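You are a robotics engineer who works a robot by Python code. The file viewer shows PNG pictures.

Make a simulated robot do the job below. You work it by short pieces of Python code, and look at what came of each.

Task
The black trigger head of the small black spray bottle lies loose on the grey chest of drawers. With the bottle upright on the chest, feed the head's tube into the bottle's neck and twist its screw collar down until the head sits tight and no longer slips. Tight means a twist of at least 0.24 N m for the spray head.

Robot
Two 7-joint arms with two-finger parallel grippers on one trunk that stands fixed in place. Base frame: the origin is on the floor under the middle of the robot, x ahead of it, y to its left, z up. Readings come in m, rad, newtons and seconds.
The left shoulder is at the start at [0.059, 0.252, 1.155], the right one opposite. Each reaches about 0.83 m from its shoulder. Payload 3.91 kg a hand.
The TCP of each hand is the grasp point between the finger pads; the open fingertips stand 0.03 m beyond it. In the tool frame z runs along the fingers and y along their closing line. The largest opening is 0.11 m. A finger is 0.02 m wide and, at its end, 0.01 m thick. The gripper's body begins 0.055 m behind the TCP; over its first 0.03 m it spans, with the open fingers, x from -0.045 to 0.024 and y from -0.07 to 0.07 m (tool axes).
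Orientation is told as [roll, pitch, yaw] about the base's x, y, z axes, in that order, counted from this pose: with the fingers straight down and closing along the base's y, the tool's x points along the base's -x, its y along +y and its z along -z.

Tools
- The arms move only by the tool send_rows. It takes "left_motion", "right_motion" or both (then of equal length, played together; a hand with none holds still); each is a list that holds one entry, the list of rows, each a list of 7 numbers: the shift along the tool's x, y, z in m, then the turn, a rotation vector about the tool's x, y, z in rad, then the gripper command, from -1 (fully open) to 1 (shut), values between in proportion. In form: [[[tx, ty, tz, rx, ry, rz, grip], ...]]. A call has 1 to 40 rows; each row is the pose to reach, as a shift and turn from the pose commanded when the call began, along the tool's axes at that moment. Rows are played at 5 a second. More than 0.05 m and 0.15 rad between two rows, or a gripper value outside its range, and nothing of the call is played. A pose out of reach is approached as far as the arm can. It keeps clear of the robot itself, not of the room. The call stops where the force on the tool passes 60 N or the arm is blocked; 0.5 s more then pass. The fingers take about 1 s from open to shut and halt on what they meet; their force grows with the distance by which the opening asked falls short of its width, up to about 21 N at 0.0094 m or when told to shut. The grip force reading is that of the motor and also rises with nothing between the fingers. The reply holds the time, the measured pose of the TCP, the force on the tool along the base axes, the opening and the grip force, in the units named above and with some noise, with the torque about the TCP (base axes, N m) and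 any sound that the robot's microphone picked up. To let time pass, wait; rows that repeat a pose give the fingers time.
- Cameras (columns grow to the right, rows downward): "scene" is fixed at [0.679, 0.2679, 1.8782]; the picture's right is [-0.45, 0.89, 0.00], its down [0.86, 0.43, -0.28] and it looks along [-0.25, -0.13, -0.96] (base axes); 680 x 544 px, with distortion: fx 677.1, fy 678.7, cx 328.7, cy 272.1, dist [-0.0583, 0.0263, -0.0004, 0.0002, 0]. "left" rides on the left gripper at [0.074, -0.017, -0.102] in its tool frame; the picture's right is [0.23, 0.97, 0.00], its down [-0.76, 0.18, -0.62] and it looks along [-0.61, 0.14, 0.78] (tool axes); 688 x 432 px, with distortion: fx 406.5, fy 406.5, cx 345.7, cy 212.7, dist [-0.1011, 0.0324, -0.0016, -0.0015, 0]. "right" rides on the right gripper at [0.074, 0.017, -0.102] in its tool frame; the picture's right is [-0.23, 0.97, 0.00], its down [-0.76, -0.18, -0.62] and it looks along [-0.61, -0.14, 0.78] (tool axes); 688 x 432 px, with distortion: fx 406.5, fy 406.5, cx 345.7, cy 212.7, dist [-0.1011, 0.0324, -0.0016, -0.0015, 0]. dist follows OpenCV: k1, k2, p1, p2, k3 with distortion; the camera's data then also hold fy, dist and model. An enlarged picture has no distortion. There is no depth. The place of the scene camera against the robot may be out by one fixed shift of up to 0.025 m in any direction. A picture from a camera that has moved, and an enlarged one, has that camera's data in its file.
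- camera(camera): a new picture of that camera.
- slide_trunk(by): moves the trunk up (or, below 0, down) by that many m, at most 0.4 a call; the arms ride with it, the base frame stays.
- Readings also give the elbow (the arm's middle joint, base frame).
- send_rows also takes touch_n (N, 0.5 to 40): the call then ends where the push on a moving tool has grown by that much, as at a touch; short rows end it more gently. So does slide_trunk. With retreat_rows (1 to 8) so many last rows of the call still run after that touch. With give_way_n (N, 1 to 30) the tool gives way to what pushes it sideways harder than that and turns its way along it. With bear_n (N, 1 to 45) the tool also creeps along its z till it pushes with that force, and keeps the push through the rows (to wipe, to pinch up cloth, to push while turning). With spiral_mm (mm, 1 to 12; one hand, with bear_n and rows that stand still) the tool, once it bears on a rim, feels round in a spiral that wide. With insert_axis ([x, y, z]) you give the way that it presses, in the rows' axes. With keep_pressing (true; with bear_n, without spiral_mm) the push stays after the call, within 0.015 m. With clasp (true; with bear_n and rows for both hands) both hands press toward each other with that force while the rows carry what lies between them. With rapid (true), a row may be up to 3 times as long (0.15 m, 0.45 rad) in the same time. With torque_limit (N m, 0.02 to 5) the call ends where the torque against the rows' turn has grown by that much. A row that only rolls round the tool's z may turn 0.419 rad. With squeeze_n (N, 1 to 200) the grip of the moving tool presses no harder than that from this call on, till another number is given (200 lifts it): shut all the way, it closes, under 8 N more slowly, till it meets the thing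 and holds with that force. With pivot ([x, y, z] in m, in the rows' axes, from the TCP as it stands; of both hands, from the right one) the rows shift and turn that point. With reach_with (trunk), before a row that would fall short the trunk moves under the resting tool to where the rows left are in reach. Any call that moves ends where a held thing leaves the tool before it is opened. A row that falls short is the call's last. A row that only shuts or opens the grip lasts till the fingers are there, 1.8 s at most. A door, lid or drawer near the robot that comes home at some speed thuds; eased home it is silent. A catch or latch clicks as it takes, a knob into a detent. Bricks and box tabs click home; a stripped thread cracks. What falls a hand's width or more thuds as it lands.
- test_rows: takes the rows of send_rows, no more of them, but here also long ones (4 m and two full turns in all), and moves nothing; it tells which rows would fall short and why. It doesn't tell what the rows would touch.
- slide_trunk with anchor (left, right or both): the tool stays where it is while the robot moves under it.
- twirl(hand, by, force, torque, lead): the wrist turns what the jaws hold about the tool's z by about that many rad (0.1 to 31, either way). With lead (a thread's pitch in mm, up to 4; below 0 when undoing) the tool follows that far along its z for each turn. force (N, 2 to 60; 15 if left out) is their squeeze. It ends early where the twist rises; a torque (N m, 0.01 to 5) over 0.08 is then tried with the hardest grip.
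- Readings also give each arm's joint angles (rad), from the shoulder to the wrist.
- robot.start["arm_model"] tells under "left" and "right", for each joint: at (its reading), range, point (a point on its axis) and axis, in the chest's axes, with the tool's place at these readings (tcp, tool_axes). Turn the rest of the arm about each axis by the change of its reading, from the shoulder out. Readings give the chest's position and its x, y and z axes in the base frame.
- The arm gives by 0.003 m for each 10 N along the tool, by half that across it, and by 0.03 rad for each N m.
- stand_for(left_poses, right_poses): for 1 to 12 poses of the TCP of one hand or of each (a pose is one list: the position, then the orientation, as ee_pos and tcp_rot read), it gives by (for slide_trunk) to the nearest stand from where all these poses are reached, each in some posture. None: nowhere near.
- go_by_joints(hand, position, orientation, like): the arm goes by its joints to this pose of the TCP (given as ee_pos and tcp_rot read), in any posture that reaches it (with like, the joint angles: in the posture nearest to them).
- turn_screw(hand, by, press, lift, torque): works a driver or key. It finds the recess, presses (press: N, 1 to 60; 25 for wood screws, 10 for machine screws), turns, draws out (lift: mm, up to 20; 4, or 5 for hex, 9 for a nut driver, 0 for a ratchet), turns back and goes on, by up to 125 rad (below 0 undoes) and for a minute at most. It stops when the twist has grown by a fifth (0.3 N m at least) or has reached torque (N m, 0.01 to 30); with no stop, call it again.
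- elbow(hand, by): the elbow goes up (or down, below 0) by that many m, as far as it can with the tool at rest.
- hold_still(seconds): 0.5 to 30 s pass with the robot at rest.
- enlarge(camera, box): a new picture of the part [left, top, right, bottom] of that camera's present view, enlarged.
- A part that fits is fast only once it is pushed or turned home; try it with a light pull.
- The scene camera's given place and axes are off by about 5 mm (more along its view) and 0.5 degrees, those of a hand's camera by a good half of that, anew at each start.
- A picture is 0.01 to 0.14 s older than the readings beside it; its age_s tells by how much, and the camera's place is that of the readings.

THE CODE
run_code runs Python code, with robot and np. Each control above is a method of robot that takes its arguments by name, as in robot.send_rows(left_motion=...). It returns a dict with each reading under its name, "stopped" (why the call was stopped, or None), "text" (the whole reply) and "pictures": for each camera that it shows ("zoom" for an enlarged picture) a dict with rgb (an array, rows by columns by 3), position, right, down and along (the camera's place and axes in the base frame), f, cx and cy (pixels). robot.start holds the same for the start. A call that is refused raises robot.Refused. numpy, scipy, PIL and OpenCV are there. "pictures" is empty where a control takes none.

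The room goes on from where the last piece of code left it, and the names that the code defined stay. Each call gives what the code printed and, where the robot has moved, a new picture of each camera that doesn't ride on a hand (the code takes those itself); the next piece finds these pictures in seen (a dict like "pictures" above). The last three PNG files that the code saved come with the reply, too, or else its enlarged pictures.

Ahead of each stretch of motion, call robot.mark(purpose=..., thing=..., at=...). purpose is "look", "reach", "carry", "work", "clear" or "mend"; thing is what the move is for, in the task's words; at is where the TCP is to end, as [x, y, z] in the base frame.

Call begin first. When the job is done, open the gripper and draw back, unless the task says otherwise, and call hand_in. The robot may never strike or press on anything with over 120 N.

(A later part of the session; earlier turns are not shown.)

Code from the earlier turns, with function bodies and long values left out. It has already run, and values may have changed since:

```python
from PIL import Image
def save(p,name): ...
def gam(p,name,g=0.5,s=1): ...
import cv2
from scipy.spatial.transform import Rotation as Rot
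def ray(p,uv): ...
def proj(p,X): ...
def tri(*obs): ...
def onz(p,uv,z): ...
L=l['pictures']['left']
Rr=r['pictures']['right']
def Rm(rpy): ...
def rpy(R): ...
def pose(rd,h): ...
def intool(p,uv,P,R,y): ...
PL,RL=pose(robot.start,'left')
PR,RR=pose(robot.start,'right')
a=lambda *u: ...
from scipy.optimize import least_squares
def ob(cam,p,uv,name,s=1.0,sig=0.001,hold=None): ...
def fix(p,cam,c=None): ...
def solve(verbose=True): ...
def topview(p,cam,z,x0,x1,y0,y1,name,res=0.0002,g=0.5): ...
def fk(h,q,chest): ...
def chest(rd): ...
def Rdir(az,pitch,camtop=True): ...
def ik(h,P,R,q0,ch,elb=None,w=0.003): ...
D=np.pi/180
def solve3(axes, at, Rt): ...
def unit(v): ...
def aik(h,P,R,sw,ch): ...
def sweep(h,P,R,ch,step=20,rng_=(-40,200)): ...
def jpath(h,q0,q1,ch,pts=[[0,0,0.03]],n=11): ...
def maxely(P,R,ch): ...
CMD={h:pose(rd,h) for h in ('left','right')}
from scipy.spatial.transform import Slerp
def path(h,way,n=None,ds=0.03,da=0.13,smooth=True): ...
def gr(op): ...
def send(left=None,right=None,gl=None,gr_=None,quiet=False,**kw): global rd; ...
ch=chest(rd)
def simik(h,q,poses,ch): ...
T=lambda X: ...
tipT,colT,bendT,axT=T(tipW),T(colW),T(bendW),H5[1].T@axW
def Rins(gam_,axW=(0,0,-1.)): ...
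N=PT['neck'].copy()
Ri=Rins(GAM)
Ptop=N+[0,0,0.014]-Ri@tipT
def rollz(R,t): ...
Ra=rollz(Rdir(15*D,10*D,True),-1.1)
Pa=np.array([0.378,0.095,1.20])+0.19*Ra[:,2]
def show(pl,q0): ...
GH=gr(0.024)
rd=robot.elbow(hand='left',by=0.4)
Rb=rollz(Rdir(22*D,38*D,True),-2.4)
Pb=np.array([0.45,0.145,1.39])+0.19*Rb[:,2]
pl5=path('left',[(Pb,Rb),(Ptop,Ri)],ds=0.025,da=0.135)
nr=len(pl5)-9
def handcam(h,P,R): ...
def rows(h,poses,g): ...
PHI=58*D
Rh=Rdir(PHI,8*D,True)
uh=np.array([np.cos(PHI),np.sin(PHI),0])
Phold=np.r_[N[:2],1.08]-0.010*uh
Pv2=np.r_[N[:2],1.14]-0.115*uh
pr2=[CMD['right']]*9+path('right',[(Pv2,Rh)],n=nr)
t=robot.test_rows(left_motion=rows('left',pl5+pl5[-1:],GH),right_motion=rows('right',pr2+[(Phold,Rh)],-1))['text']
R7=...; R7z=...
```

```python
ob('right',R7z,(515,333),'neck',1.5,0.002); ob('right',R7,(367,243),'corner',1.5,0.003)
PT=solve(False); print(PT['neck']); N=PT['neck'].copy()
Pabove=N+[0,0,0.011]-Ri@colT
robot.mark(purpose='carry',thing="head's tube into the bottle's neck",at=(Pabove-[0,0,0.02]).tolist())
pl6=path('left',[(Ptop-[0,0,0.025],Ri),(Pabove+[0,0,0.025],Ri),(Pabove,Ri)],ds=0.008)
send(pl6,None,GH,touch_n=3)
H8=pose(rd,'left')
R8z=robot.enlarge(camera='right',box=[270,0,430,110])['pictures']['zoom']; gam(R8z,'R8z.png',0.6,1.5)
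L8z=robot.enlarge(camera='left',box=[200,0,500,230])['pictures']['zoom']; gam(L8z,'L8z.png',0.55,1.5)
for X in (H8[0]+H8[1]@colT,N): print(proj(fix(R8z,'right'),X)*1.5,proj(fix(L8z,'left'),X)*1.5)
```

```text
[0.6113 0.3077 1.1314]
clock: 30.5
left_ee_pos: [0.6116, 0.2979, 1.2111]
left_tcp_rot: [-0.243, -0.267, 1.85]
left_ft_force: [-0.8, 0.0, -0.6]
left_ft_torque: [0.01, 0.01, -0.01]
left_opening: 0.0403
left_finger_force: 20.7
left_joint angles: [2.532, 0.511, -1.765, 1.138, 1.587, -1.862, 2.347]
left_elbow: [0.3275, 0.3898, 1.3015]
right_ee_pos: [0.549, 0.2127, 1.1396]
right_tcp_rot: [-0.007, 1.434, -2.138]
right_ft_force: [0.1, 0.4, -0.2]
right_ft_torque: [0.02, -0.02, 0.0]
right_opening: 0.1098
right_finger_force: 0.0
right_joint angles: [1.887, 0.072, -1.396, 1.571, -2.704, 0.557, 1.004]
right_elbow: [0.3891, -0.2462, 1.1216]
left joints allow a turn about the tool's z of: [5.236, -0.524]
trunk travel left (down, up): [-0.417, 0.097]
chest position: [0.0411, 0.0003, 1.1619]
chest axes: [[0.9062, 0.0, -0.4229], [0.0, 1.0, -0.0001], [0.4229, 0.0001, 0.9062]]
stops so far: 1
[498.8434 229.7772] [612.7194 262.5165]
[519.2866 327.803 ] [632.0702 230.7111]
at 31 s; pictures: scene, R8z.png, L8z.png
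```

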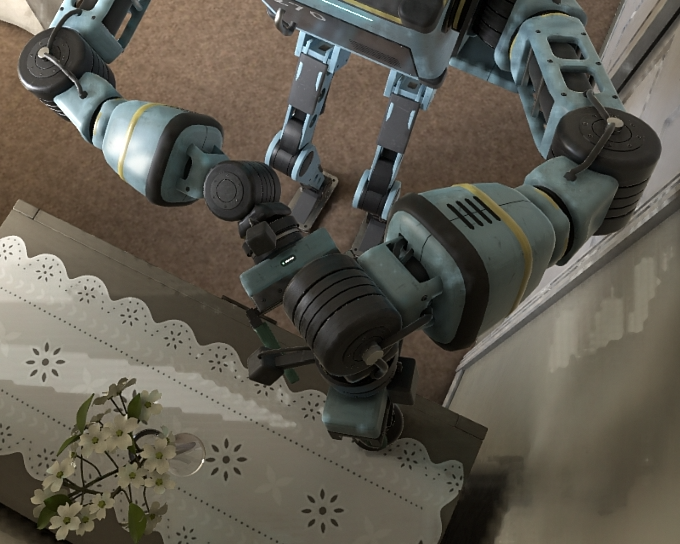

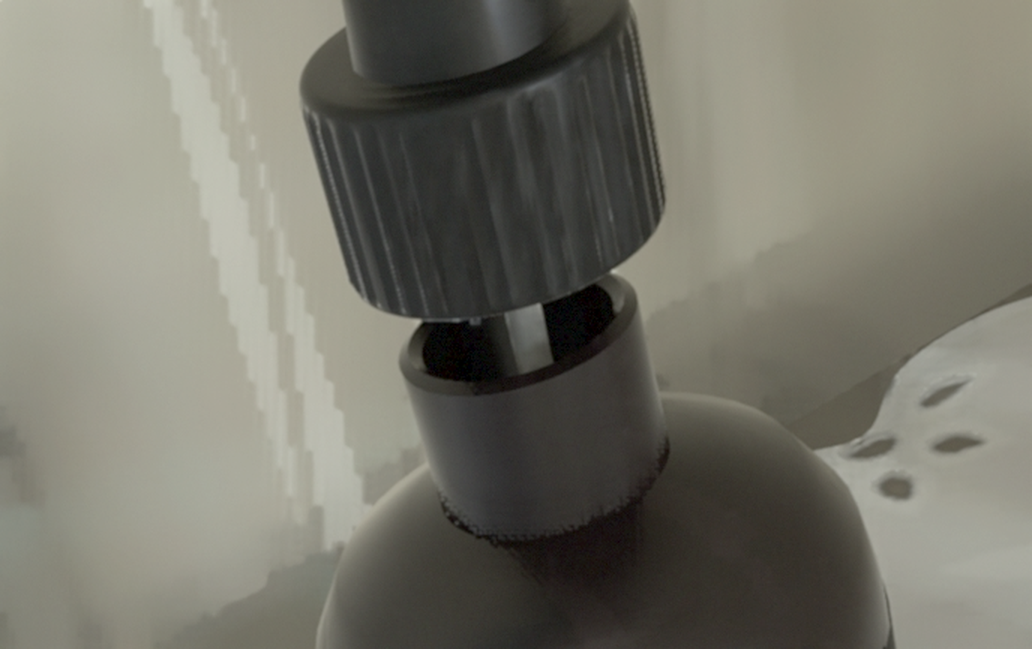

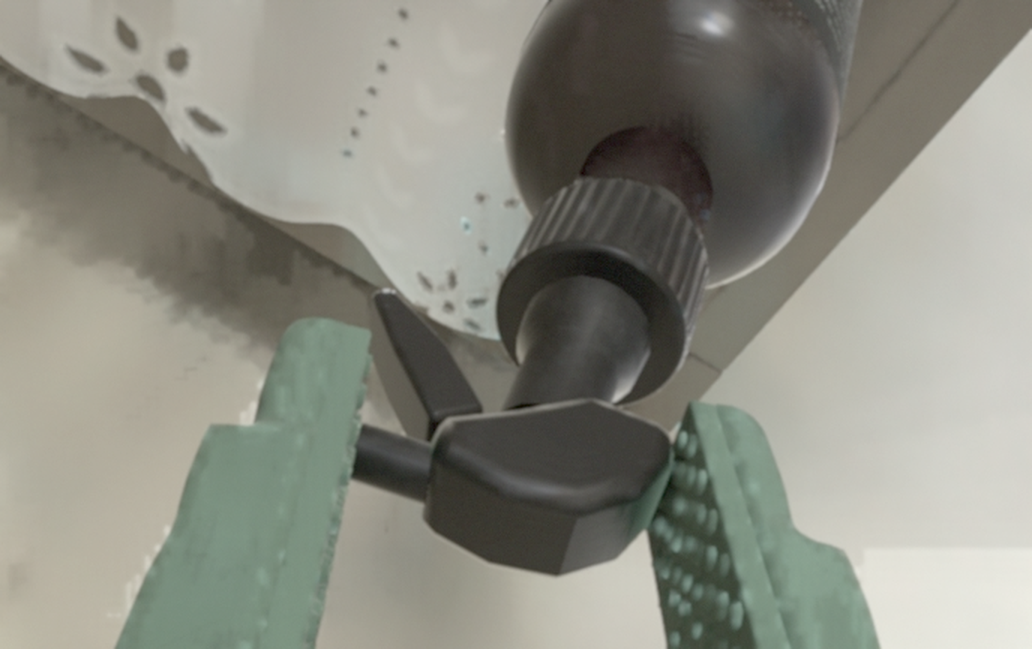

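```python
def circ(C,ax,r_,n=90):
    ax=unit(ax); u=unit(np.cross(ax,[0.3,0.9,0.1])); v=np.cross(ax,u); t=np.linspace(0,2*np.pi,n)
    return np.array(C)+r_*(np.outer(np.cos(t),u)+np.outer(np.sin(t),v))
def overlay(p,cam,cs,name,g=0.5,s=1.5):
    q=fix(p,cam); im=((p['rgb']/255.)**g*255).astype('uint8'); im=cv2.resize(im,None,fx=s,fy=s,interpolation=cv2.INTER_CUBIC)
    for X,col in cs:
        for u in (proj(q,X)+0.5)*s-0.5: cv2.circle(im,(int(round(u[0])),int(round(u[1]))),1,col,-1)
    Image.fromarray(im).save(name)
def model(H,N):
    C=H[0]+H[1]@colT; ax=H[1]@axT; Z=[0,0,1]
    return [(circ(C,ax,0.0147),(255,0,0)),(circ(C-0.0175*ax,ax,0.0147),(255,0,0)),(circ(N,Z,0.0113),(0,255,0)),(circ(N-[0,0,0.016],Z,0.0113),(0,255,0)),(circ(N-[0,0,0.04],Z,0.03),(0,255,255))]
L8zz=robot.enlarge(camera='left',box=[320,20,480,150])['pictures']['zoom']
overlay(R8z,'right',model(H8,N),'o1.png'); overlay(L8zz,'left',model(H8,N),'o2.png')
print(H8[0]+H8[1]@colT,H8[1]@axT,N)
```

```text
[0.6121 0.3086 1.1402] [ 0.0011 -0.0039 -1.    ] [0.6113 0.3077 1.1314]
at 31 s; pictures: o1.png, o2.png
```

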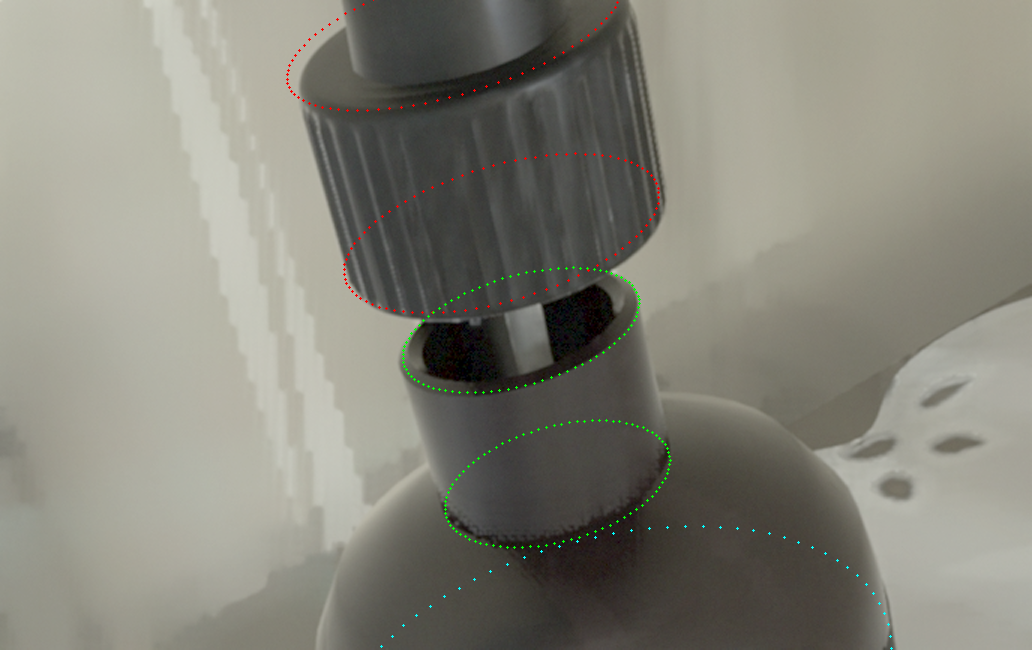

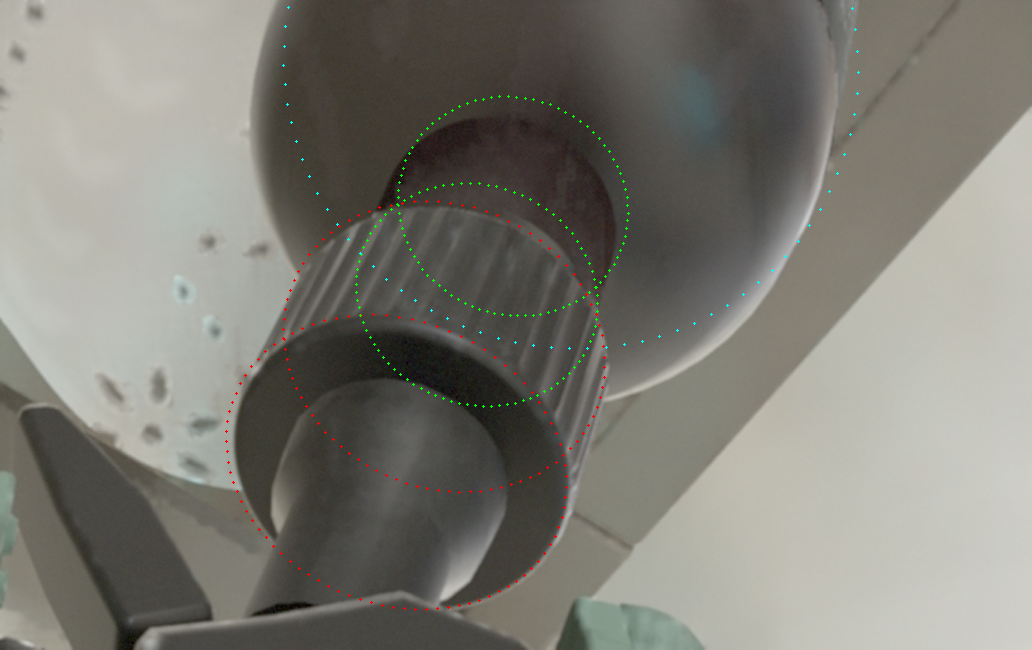

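```python
CMD['right']=pose(rd,'right')
Phold=np.r_[N[:2],1.08]-0.010*uh
robot.mark(purpose='reach',thing='small black spray bottle',at=Phold.tolist())
pr3=path('right',[(Phold-0.03*uh+[0,0,0.006],Rh),(Phold,Rh)],ds=0.018)
send(None,pr3,None,np.r_[[-1]*(len(pr3)-3),gr(0.10),gr(0.088),gr(0.076)])
R9=robot.camera(camera='right')['pictures']['right']; gam(R9,'R9.png',0.6,1.5); H9=pose(rd,'left')
R9z=robot.enlarge(camera='right',box=[220,0,420,130])['pictures']['zoom']; overlay(R9z,'right',model(H9,N),'o1.png')
Pr,Rr_=pose(rd,'right'); print(Rr_.T@(np.r_[N[:2],1.08]-Pr))
```

```text
clock: 32.3
left_ee_pos: [0.6114, 0.2983, 1.2112]
left_tcp_rot: [-0.243, -0.267, 1.85]
left_ft_force: [1.1, -0.3, 0.3]
left_ft_torque: [0.0, 0.03, -0.02]
left_opening: 0.0403
left_finger_force: 20.8
left_joint angles: [2.531, 0.511, -1.765, 1.138, 1.587, -1.862, 2.347]
left_elbow: [0.3264, 0.3863, 1.302]
right_ee_pos: [0.6066, 0.2996, 1.0802]
right_tcp_rot: [0.018, 1.428, -2.102]
right_ft_force: [0.1, -0.1, 0.3]
right_ft_torque: [0.0, 0.02, 0.0]
right_opening: 0.0762
right_finger_force: 0.0
right_joint angles: [1.868, -0.262, -1.511, 0.946, -2.646, 0.23, 0.922]
right_elbow: [0.3707, -0.1388, 1.1102]
right joints allow a turn about the tool's z of: [0.873, -4.363]
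trunk travel left (down, up): [-0.417, 0.097]
chest position: [0.0408, -0.0003, 1.1638]
chest axes: [[0.9064, -0.0003, -0.4224], [0.0001, 1.0, -0.0005], [0.4224, 0.0004, 0.9064]]
stops so far: 1
[ 0.0011 -0.0002  0.0093]
at 32 s; pictures: scene, R9.png, o1.png
```

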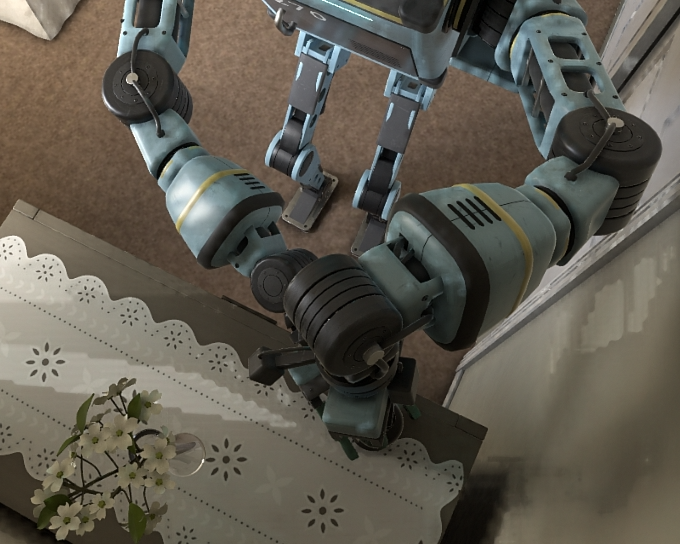

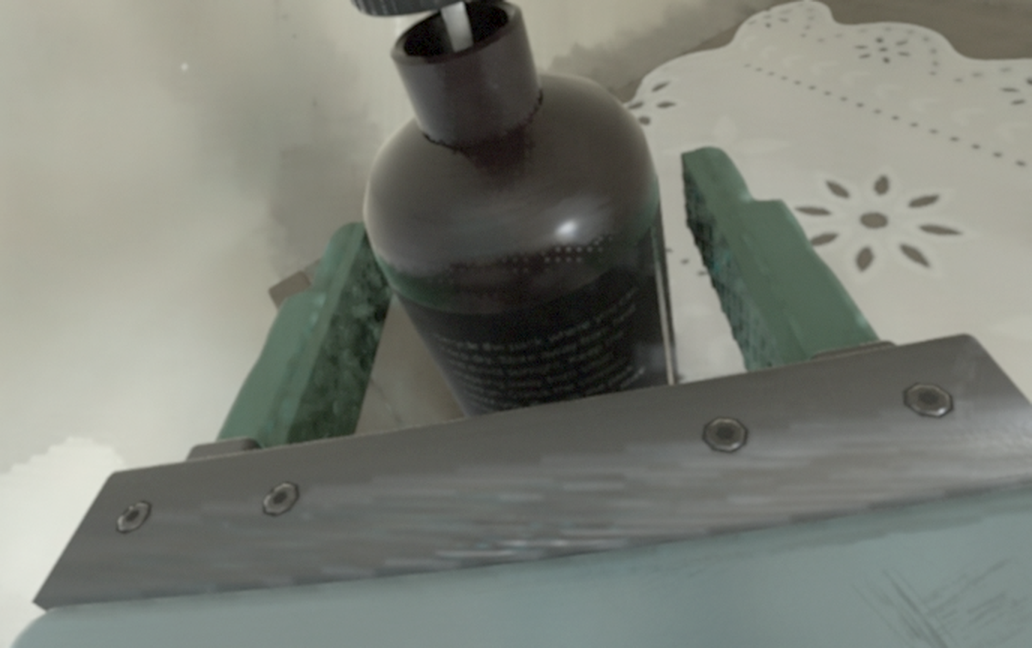

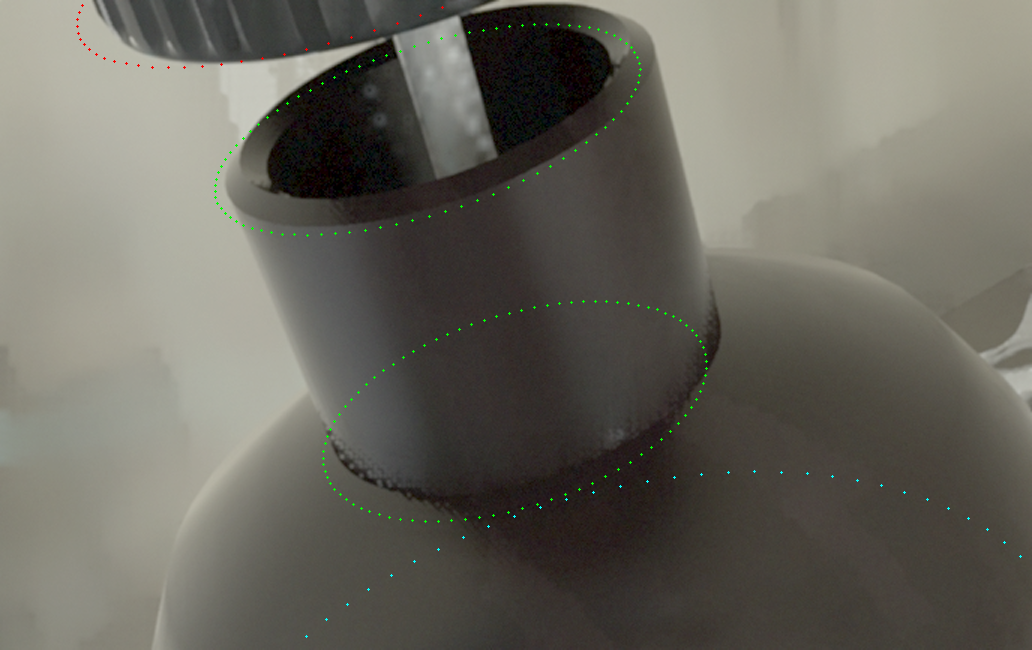

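```python
CMD['right']=pose(rd,'right')
send(None,[CMD['right']]*5,None,[gr(0.069),gr(0.063),gr(0.058),gr(0.052),gr(0.046)])
GB=gr(0.046)
H10=pose(rd,'left')
R10z=robot.enlarge(camera='right',box=[220,0,420,130])['pictures']['zoom']; overlay(R10z,'right',model(H10,N),'o1.png')
L10z=robot.enlarge(camera='left',box=[320,20,480,150])['pictures']['zoom']; overlay(L10z,'left',model(H10,N),'o2.png')
print(H10[0]+H10[1]@colT)
```

```text
clock: 34.2
left_ee_pos: [0.6115, 0.2978, 1.2112]
left_tcp_rot: [-0.243, -0.267, 1.85]
left_ft_force: [0.3, 0.7, 0.2]
left_mean force: [-0.1, -0.1, -0.22]
left_ft_torque: [0.01, 0.03, -0.01]
left_opening: 0.0403
left_finger_force: 20.7
left_joint angles: [2.531, 0.511, -1.765, 1.138, 1.587, -1.862, 2.347]
left_elbow: [0.3264, 0.3863, 1.302]
right_ee_pos: [0.6063, 0.2998, 1.0805]
right_tcp_rot: [0.028, 1.429, -2.1]
right_ft_force: [-0.3, -0.1, 0.6]
right_mean force: [0.07, 0.03, 0.12]
right_ft_torque: [0.01, 0.01, -0.02]
right_opening: 0.0579
right_finger_force: 20.8
right_joint angles: [1.861, -0.264, -1.501, 0.948, -2.66, 0.241, 0.92]
right_elbow: [0.3674, -0.136, 1.1122]
right joints allow a turn about the tool's z of: [0.873, -4.363]
trunk travel left (down, up): [-0.417, 0.097]
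chest position: [0.0409, -0.0008, 1.1638]
chest axes: [[0.9064, 0.0, -0.4225], [0.0, 1.0, 0.0], [0.4225, 0.0, 0.9064]]
stops so far: 1
[0.612  0.3085 1.1403]
at 34 s; pictures: scene, o1.png, o2.png
```

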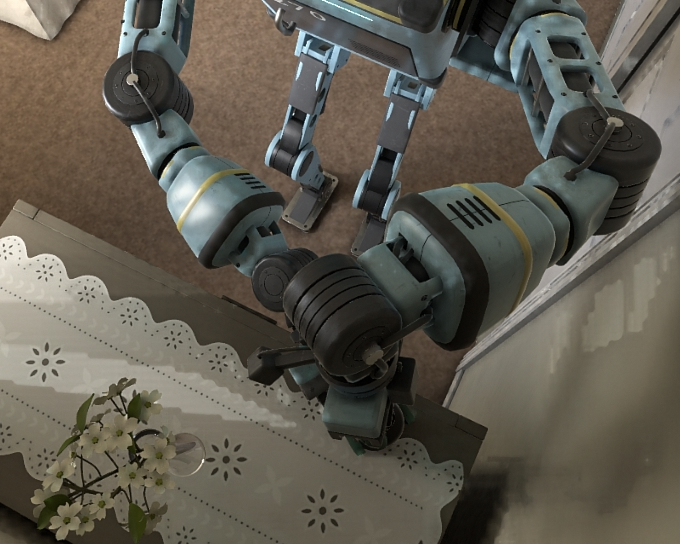

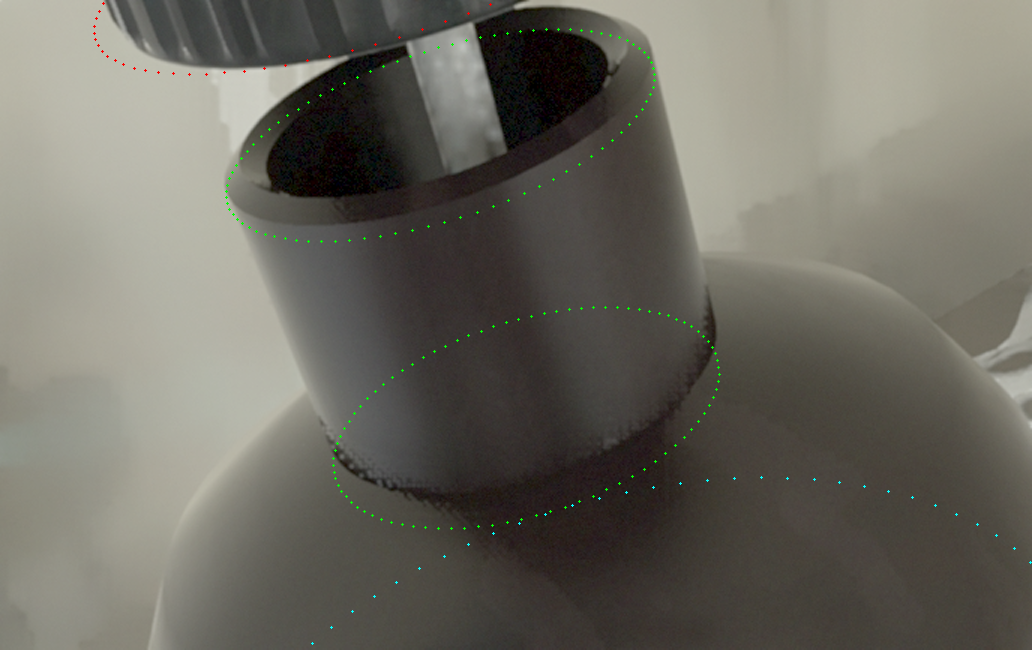

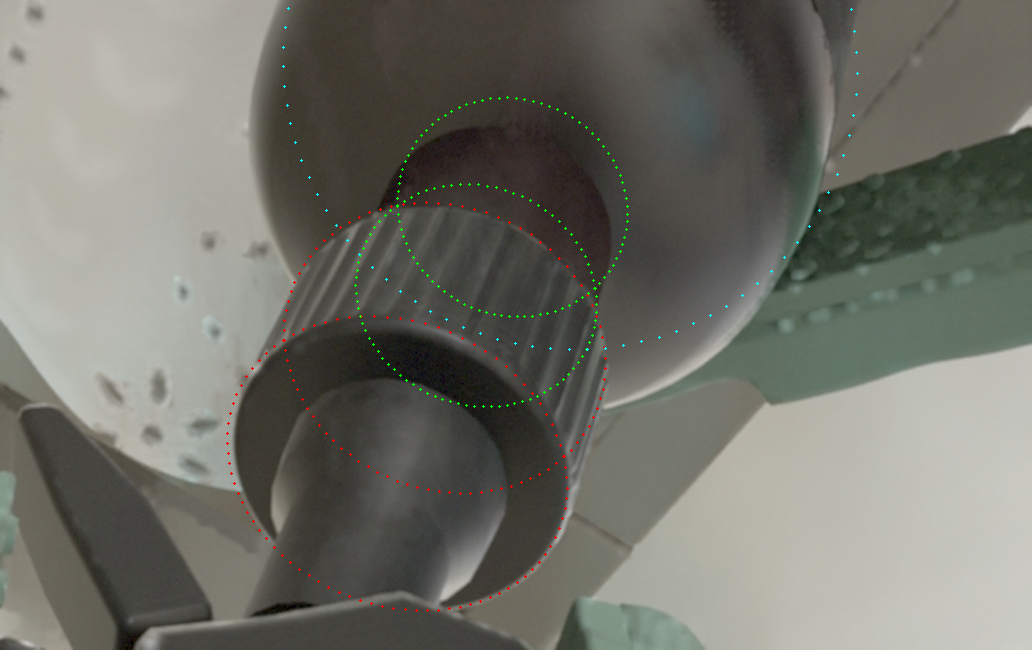

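```python
CMD['left']=pose(rd,'left'); P0,R0l=CMD['left']
N=np.array([0.6121,0.3100,1.1314])
Pseat=P0+[0,0.0015,-0.024]
robot.mark(purpose='carry',thing='black trigger head onto the neck',at=Pseat.tolist())
pl7=path('left',[(P0+[0,0.0015,-0.004],R0l),(Pseat,R0l)],ds=0.0018)
send(pl7,None,GH,touch_n=2.5)
H11=pose(rd,'left'); print(H11[0]+H11[1]@colT)
R11z=robot.enlarge(camera='right',box=[220,0,420,130])['pictures']['zoom']; overlay(R11z,'right',model(H11,N),'o1.png')
L11z=robot.enlarge(camera='left',box=[320,20,480,150])['pictures']['zoom']; overlay(L11z,'left',model(H11,N),'o2.png')
```

```text
clock: 36.3
left_ee_pos: [0.6104, 0.2989, 1.203]
left_tcp_rot: [-0.245, -0.267, 1.852]
left_ft_force: [0.5, -0.2, 0.5]
left_ft_torque: [0.0, -0.03, -0.01]
left_opening: 0.0403
left_finger_force: 21.1
left_joint angles: [2.517, 0.524, -1.763, 1.161, 1.578, -1.852, 2.361]
left_elbow: [0.3265, 0.3928, 1.2965]
right_ee_pos: [0.6063, 0.2998, 1.0805]
right_tcp_rot: [0.03, 1.429, -2.1]
right_ft_force: [-0.6, -0.6, 0.4]
right_ft_torque: [-0.03, -0.09, 0.03]
right_opening: 0.0578
right_finger_force: 20.8
right_joint angles: [1.861, -0.264, -1.501, 0.946, -2.66, 0.241, 0.92]
right_elbow: [0.3674, -0.136, 1.1122]
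left joints allow a turn about the tool's z of: [5.236, -0.524]
trunk travel left (down, up): [-0.417, 0.097]
chest position: [0.0408, -0.0008, 1.1637]
chest axes: [[0.9064, 0.0, -0.4224], [0.0, 1.0, 0.0], [0.4224, 0.0, 0.9064]]
stops so far: 1
stopped in row 8 (left hand): the force on the tool changed by as much as was asked; the commanded pose now lies on the row's line, as far along as the tool got
[0.611  0.3097 1.1321]
at 36 s; pictures: scene, o1.png, o2.png
```

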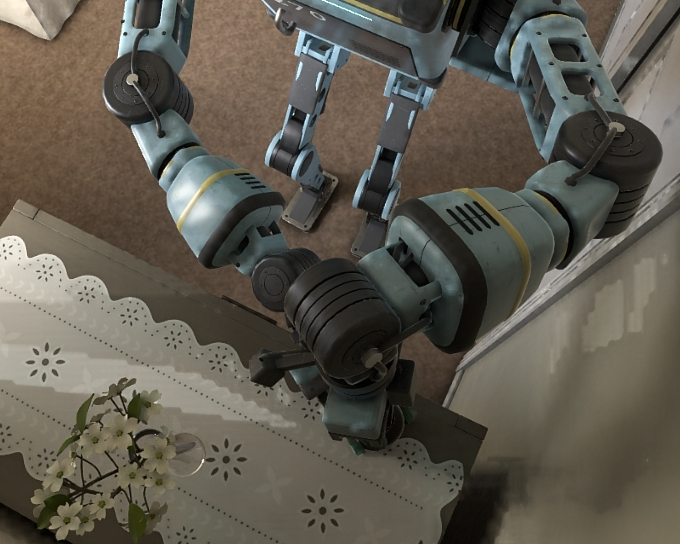

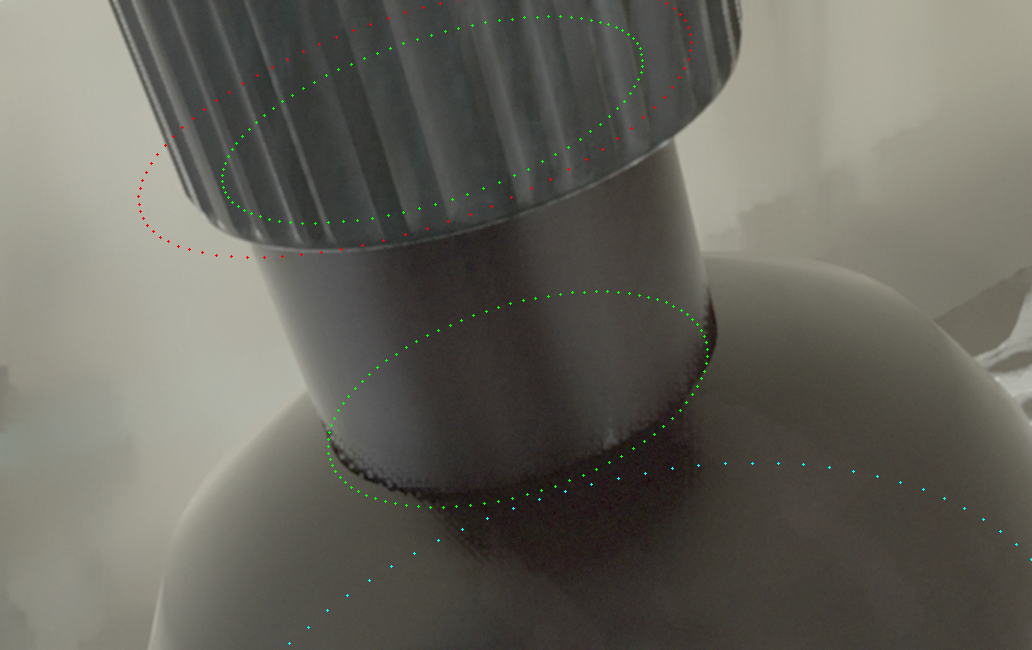

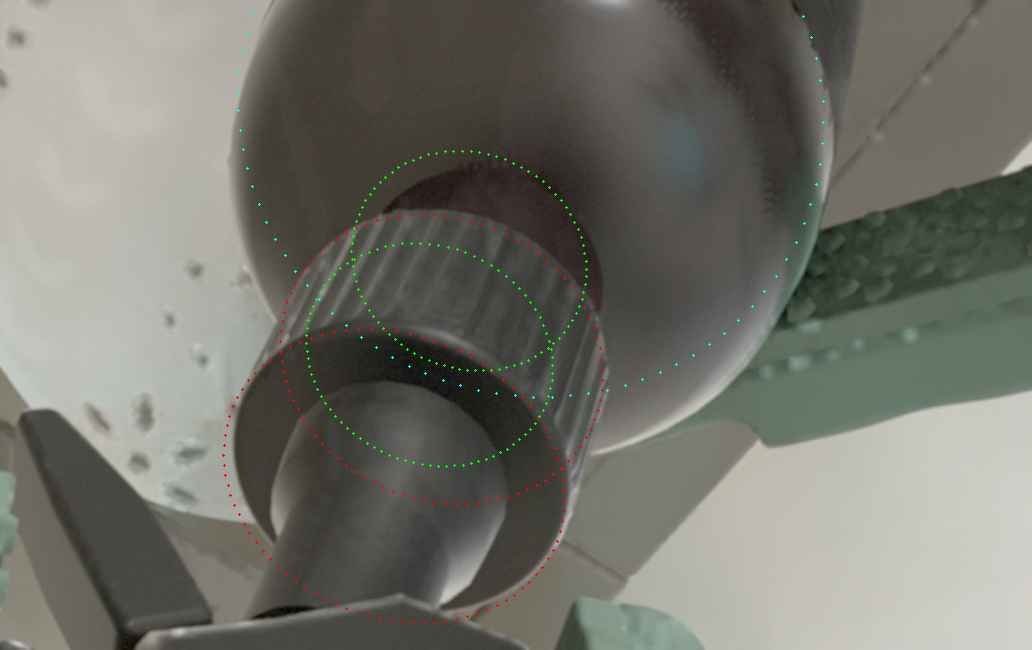

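```python
Ac={h:R_.T@np.array([p['right'],p['down'],p['along']]).T for h,p,R_ in (('left',L,RL),('right',Rr,RR))}
Oc={h:R_.T@(p['position']-P_) for h,p,R_,P_ in (('left',L,RL,PL),('right',Rr,RR,PR))}
def now(h,p=None):
    p=p or robot.camera(camera=h)['pictures'][h]
    R=Rot.from_matrix(np.array([p['right'],p['down'],p['along']]).T@np.linalg.inv(Ac[h])).as_matrix(); return p['position']-R@Oc[h],R
Hn=now('left'); print(Hn[0],rpy(Hn[1]),Hn[0]+Hn[1]@colT, now('left',L10z)[0])
CMD['left']=Hn; P0,R0l=Hn
dxy=np.array([-0.0006,0.0011,0])
pl8=path('left',[(P0+dxy+[0,0,0.0003],R0l),(P0+dxy-[0,0,0.015],R0l)],ds=0.0013,smooth=False)
send(pl8,None,GH,touch_n=3)
def look2():
    global Hn,Lz,Rz
    Lz=robot.enlarge(camera='left',box=[320,20,480,150])['pictures']['zoom']; Hn=now('left',Lz)
    Rz=robot.enlarge(camera='right',box=[220,0,420,130])['pictures']['zoom']; overlay(Rz,'right',model(Hn,N),'o1.png'); overlay(Lz,'left',model(Hn,N),'o2.png')
    print(Hn[0],Hn[0]+Hn[1]@colT)
look2()
```

```text
[0.6105 0.2982 1.204 ] [-0.2449 -0.27    1.8553] [0.611  0.3091 1.1331] [0.6112 0.2974 1.2134]
clock: 39.0
left_ee_pos: [0.6092, 0.2999, 1.1943]
left_tcp_rot: [-0.247, -0.267, 1.85]
left_ft_force: [0.9, -0.6, 1.1]
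left_ft_torque: [0.0, -0.07, -0.06]
left_opening: 0.0403
left_finger_force: 21.1
left_joint angles: [2.505, 0.541, -1.761, 1.19, 1.571, -1.841, 2.379]
left_elbow: [0.3268, 0.3978, 1.295]
right_ee_pos: [0.6063, 0.2996, 1.0802]
right_tcp_rot: [0.022, 1.429, -2.107]
right_ft_force: [0.6, 0.0, -0.9]
right_ft_torque: [0.06, -0.04, -0.02]
right_opening: 0.0576
right_finger_force: 20.0
right_joint angles: [1.859, -0.264, -1.497, 0.948, -2.662, 0.241, 0.92]
right_elbow: [0.3706, -0.1358, 1.1087]
left joints allow a turn about the tool's z of: [5.236, -0.524]
trunk travel left (down, up): [-0.417, 0.097]
chest position: [0.0408, -0.0008, 1.1638]
chest axes: [[0.9064, 0.0, -0.4224], [0.0, 1.0, 0.0], [0.4224, 0.0, 0.9064]]
stops so far: 1
stopped in row 11 (left hand): the force on the tool changed by as much as was asked; the commanded pose now lies on the row's line, as far along as the tool got
[0.61   0.2999 1.1948] [0.6105 0.3107 1.1239]
at 39 s; pictures: scene, o1.png, o2.png
```

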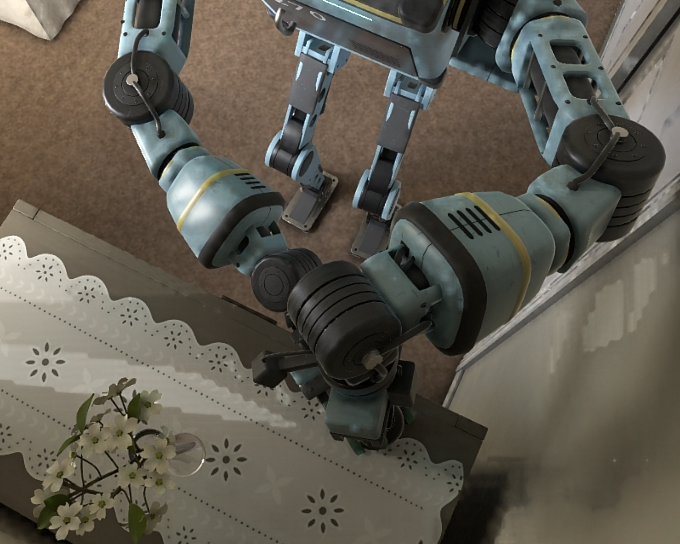

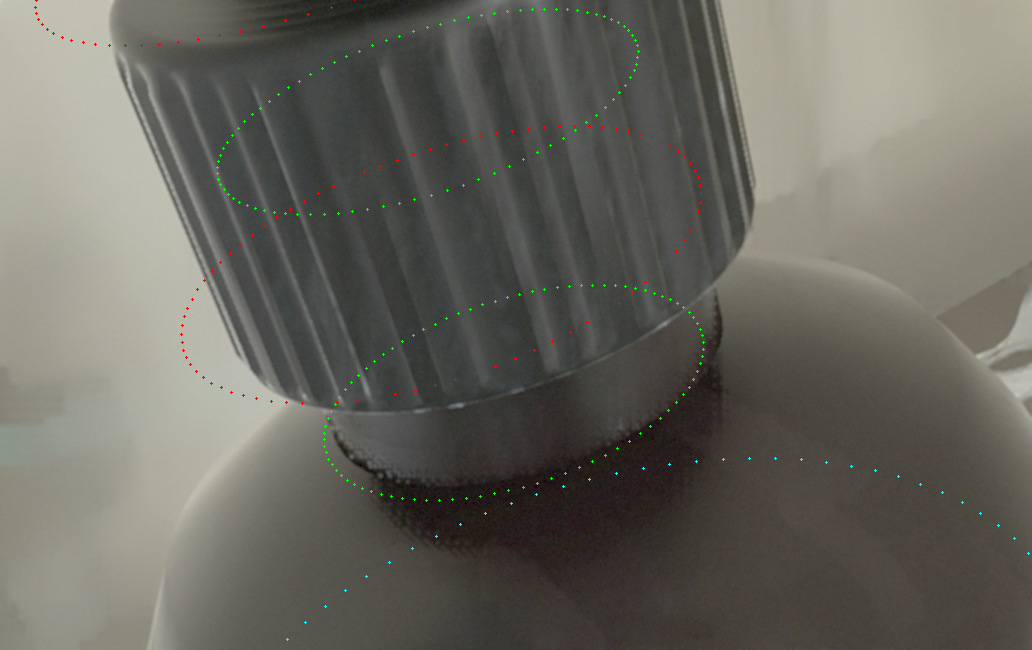

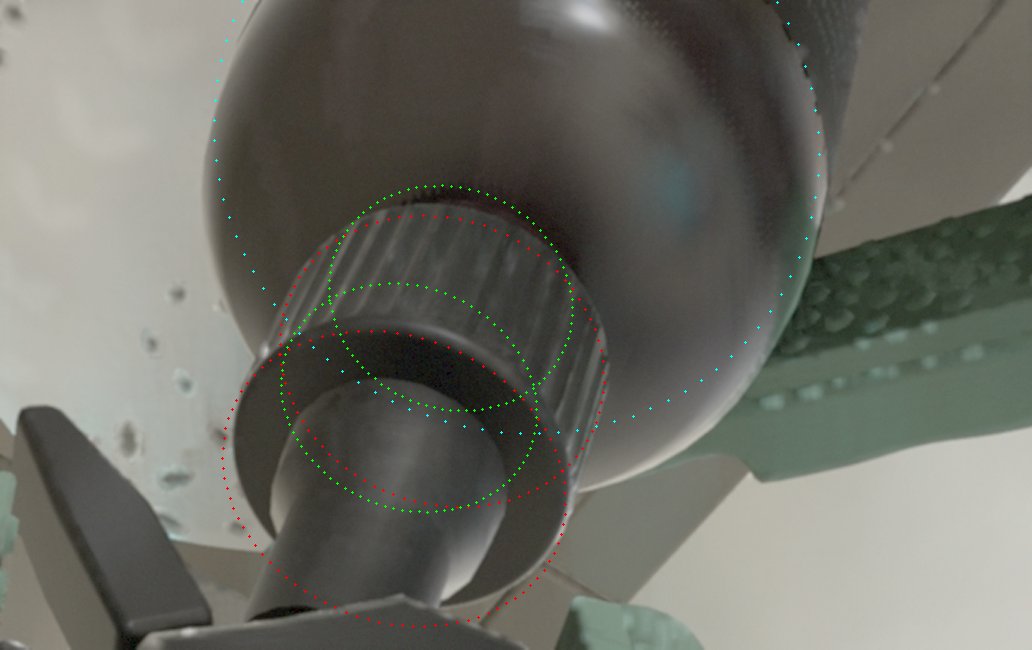

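```python
CMD['left']=pose(rd,'left'); P0,R0l=CMD['left']
AX=np.array([0.6105,0.3095]); Rt=Rm([0,0,12*D]); Pt=np.r_[AX,1.1545]
robot.mark(purpose='reach',thing='screw collar',at=Pt.tolist())
Rmid=Slerp([0,1],Rot.from_matrix([R0l,Rt]))(0.75).as_matrix()
pl9=[CMD['left']]+path('left',[(np.r_[AX[0],AX[1]-0.003,1.172],Rmid),(Pt,Rt)],ds=0.01,da=0.14)
g=np.r_[gr(0.062),[gr(0.074)]*(len(pl9)-3),gr(0.06),gr(0.046)]
print(max(maxely(P,R,ch) for P,R in pl9))
t=robot.test_rows(left_motion=rows('left',pl9+[(Pt,rollz(Rt,k*0.4)) for k in range(1,10)],-1))['text']; print(t)
if t=='every row is in reach':
    send(pl9,None,g)
    Lz=robot.enlarge(camera='left',box=[230,80,470,260])['pictures']['zoom']; gam(Lz,'Lz.png',0.5,1.5)
    Rz=robot.enlarge(camera='right',box=[170,0,470,190])['pictures']['zoom']; gam(Rz,'Rz.png',0.5,1.5)
```

```text
0.4209845100427787
every row is in reach
clock: 42.3
left_ee_pos: [0.6105, 0.3093, 1.154]
left_tcp_rot: [-0.002, 0.003, 0.209]
left_ft_force: [0.5, 0.0, -0.3]
left_ft_torque: [0.02, 0.04, 0.01]
left_opening: 0.046
left_finger_force: 0.0
left_joint angles: [2.353, 0.592, -1.609, 1.031, 1.744, -1.854, 0.667]
left_elbow: [0.3349, 0.4127, 1.2533]
right_ee_pos: [0.6063, 0.2997, 1.0802]
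right_tcp_rot: [0.025, 1.431, -2.101]
right_ft_force: [0.4, 0.5, 1.0]
right_ft_torque: [0.04, -0.07, -0.01]
right_opening: 0.0576
right_finger_force: 20.5
right_joint angles: [1.857, -0.264, -1.497, 0.946, -2.663, 0.239, 0.918]
right_elbow: [0.3691, -0.1356, 1.1112]
left joints allow a turn about the tool's z of: [3.665, -2.269]
trunk travel left (down, up): [-0.417, 0.097]
chest position: [0.0407, -0.0008, 1.1642]
chest axes: [[0.9067, 0.0, -0.4217], [0.0001, 1.0, 0.0], [0.4217, 0.0, 0.9067]]
stops so far: 1
at 42 s; pictures: scene, Lz.png, Rz.png
```

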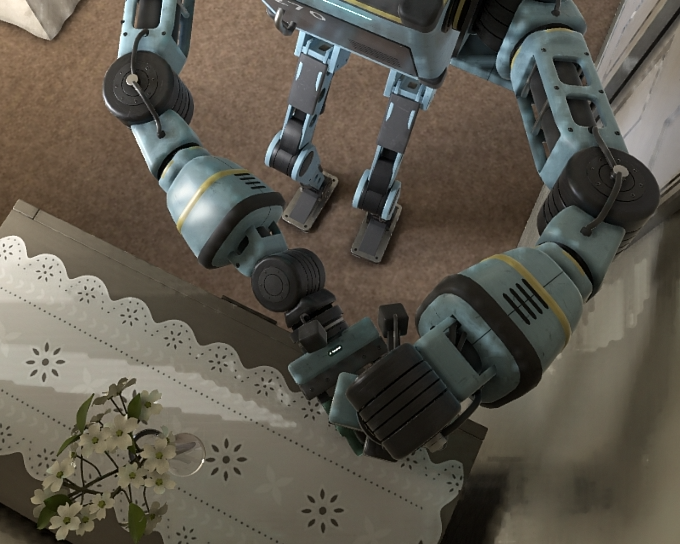

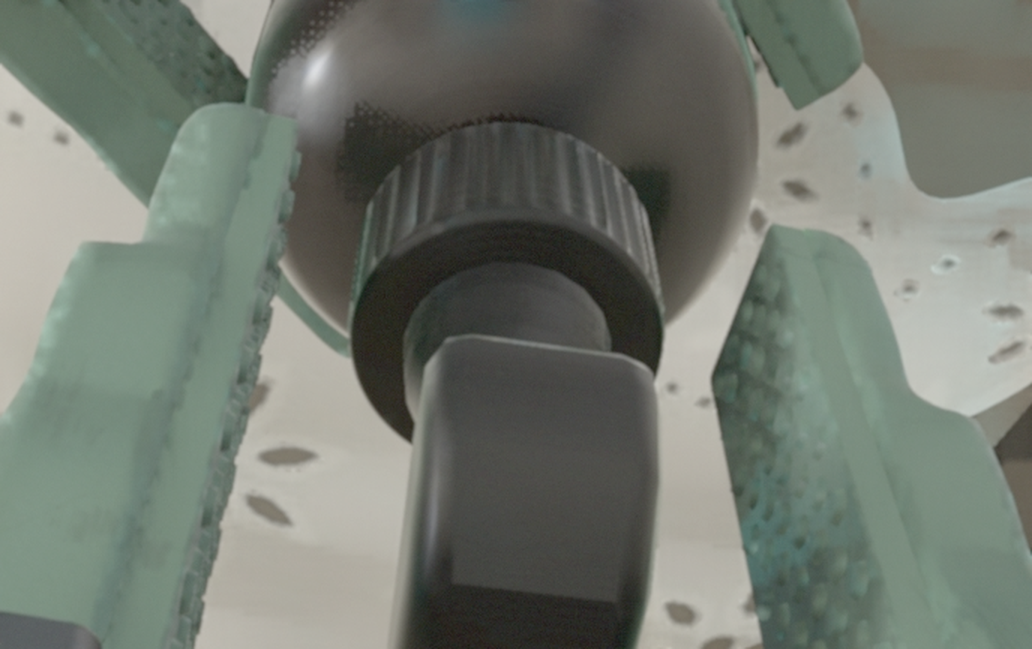

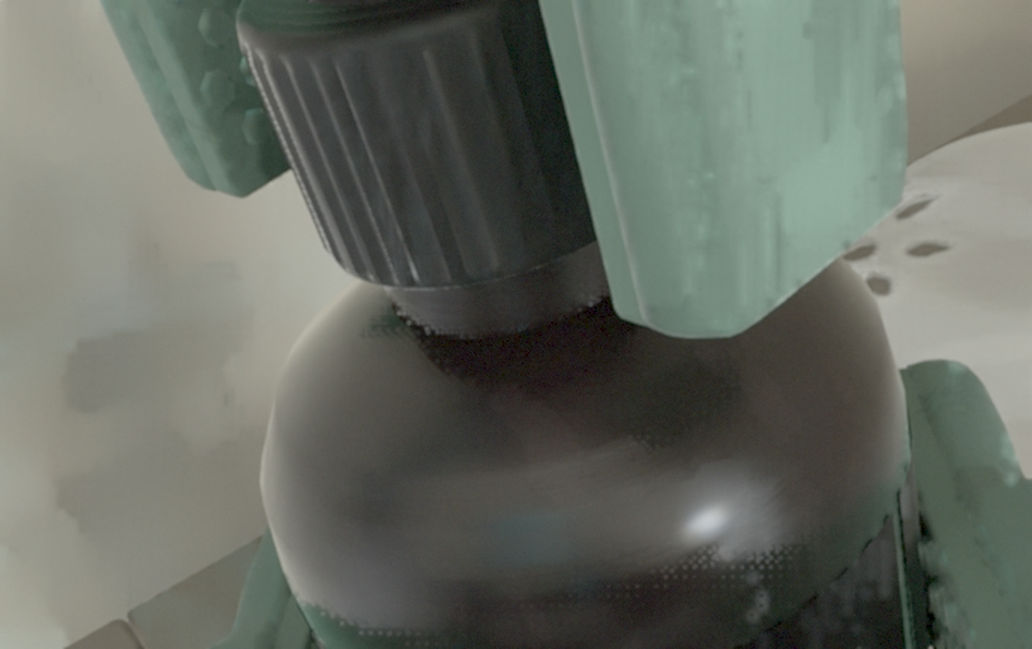

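```python
Hn=now('left',Lz); print(Hn[0])
op=rd['left_opening']
W=lambda X:Hn[0]+np.asarray(X)@Hn[1].T
ql,qr=fix(Lz,'left'),fix(Rz,'right')
pj=lambda q,X:(proj(q,W(X))+0.5)*1.5-0.5
ft=lambda sx,sy:np.array([sx*0.0097,sy*op/2,0.0295])
for s in [(1,-1),(1,1),(-1,1),(-1,-1)]: print(s,pj(ql,ft(*s)),pj(qr,ft(*s)))
ptsL_b=[(380,190),(420,148),(460,129),(505,121),(550,128),(600,154),(635,192)]
ptsL_t=[(351,325),(357,375),(380,412),(408,438),(664,335),(658,365)]
ptsR_b=[(330,257),(360,279),(410,288),(470,284),(530,269),(590,242)]
ptsR_s=[(243,45),(280,140),(322,240)]
def dmin(C,pts): return [np.min(np.linalg.norm(C-np.array(p),axis=1)) for p in pts]
def res(x):
    C=x[:3]; ax=unit([x[3],x[4],1]); dl=x[5:7]; dr=x[7:10]; r_=0.0145
    out=dmin(pj(ql,circ(C,ax,r_,1500))+dl,ptsL_b)+dmin(pj(ql,circ(C-0.0165*ax,ax,r_-0.0002,1500))+dl,ptsL_t)+dmin(pj(qr,circ(C,ax,r_,1500)+dr),ptsR_b)
    out+=list(pj(ql,ft(1,-1))+dl-(296,119))+list(pj(ql,ft(1,1))+dl-(772,225))+list(pj(ql,ft(-1,1))+dl-(711,380))
    out+=list(pj(qr,ft(1,-1)+dr)-(615,316))+list(pj(qr,ft(1,1)+dr)-(245,197))
    return np.r_[out,x[3:5]/0.01,dr/0.001]
s=least_squares(res,np.r_[0,0,0.032,np.zeros(7)],x_scale=[1e-3]*3+[0.01]*2+[5,5]+[1e-3]*3,diff_step=None); print(s.x,np.round(s.fun,1))
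```

```text
[0.6115 0.3093 1.1535]
(1, -1) [301.4892 119.8271] [602.0351 303.0582]
(1, 1) [764.5171 220.1511] [230.7348 191.0751]
(-1, 1) [702.8485 378.6461] [397.1152  88.2982]
(-1, -1) [273.9195 293.2232] [788.688  161.7792]
[ 0.     -0.0011  0.0292 -0.0076 -0.0016  2.9802  1.2992 -0.0006 -0.0004
  0.001 ] [ 1.1  0.6  0.5  0.5  0.8  2.2  1.3  0.2  0.6  2.8  2.9  0.8  3.3  1.4
  0.4  0.4  0.2  0.3  1.7  8.5  2.1 -4.5 -3.5 -5.2 -0.1  0.3 -3.1 -1.9
  2.2 -0.8 -0.2 -0.6 -0.4  1. ]
at 42 s; pictures: none, as the robot has not moved
```

```python
Pt2=Pt+Rt@[0,-0.001,-0.001]
robot.mark(purpose='work',thing='screw collar',at=(Pt2-[0,0,0.004]).tolist())
send([(Pt2,Rt)]*4,None,[gr(0.038),gr(0.031),gr(0.024),gr(0.016)])
GC=gr(0.016)
Rz0=robot.enlarge(camera='right',box=[170,0,470,190])['pictures']['zoom']; gam(Rz0,'Rz0.png',0.5,1.5)
if 0.024<rd['left_opening']<0.031 and np.linalg.norm(rd['left_ft_force'])<5:
    send([(Pt2,rollz(Rt,t)) for t in np.linspace(0,3.45,13)[1:]],None,GC,bear_n=3,torque_limit=0.18)
Lz=robot.enlarge(camera='left',box=[200,40,500,300])['pictures']['zoom']; gam(Lz,'Lz.png',0.5,1.5)
Rz=robot.enlarge(camera='right',box=[170,0,470,190])['pictures']['zoom']; gam(Rz,'Rz.png',0.5,1.5)
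```

```text
clock: 43.5
left_ee_pos: [0.6117, 0.3076, 1.1546]
left_tcp_rot: [-0.002, 0.003, 0.207]
left_ft_force: [0.9, -0.7, 0.8]
left_mean force: [0.36, 0.09, -0.08]
left_ft_torque: [-0.01, 0.01, 0.01]
left_opening: 0.0281
left_finger_force: 20.4
left_joint angles: [2.353, 0.588, -1.607, 1.026, 1.744, -1.855, 0.667]
left_elbow: [0.3333, 0.4089, 1.2549]
right_ee_pos: [0.6063, 0.2997, 1.0802]
right_tcp_rot: [0.029, 1.431, -2.1]
right_ft_force: [-0.7, 0.4, 1.5]
right_mean force: [-0.33, -0.19, 0.71]
right_ft_torque: [0.06, -0.04, 0.03]
right_opening: 0.0576
right_finger_force: 20.5
right_joint angles: [1.855, -0.264, -1.497, 0.946, -2.663, 0.241, 0.918]
right_elbow: [0.3691, -0.1356, 1.1112]
left joints allow a turn about the tool's z of: [3.665, -2.269]
trunk travel left (down, up): [-0.417, 0.097]
chest position: [0.0407, -0.0008, 1.1642]
chest axes: [[0.9067, 0.0, -0.4217], [0.0, 1.0, 0.0], [0.4217, 0.0, 0.9067]]
stops so far: 1
clock: 46.5
left_ee_pos: [0.6117, 0.3088, 1.1528]
left_tcp_rot: [0.002, 0.002, 3.043]
left_ft_force: [0.6, -1.6, 2.5]
left_ft_torque: [-0.15, -0.04, 0.03]
left_opening: 0.0281
left_finger_force: 20.5
left_joint angles: [2.229, 0.586, -1.353, 1.04, 1.566, -1.957, -2.768]
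left_elbow: [0.3453, 0.4092, 1.2274]
right_ee_pos: [0.6061, 0.2996, 1.0799]
right_tcp_rot: [0.006, 1.431, -2.123]
right_ft_force: [-0.8, 0.8, 0.4]
right_ft_torque: [-0.01, -0.03, -0.08]
right_opening: 0.0576
right_finger_force: 20.7
right_joint angles: [1.854, -0.264, -1.496, 0.946, -2.663, 0.241, 0.918]
right_elbow: [0.3677, -0.1358, 1.111]
left joints allow a turn about the tool's z of: [0.175, -5.76]
trunk travel left (down, up): [-0.417, 0.097]
chest position: [0.0402, 0.0008, 1.1643]
chest axes: [[0.9068, 0.0001, -0.4216], [-0.0001, 1.0, 0.0002], [0.4216, -0.0002, 0.9068]]
stops so far: 1
at 47 s; pictures: scene, Rz0.png, Lz.png, Rz.png
```

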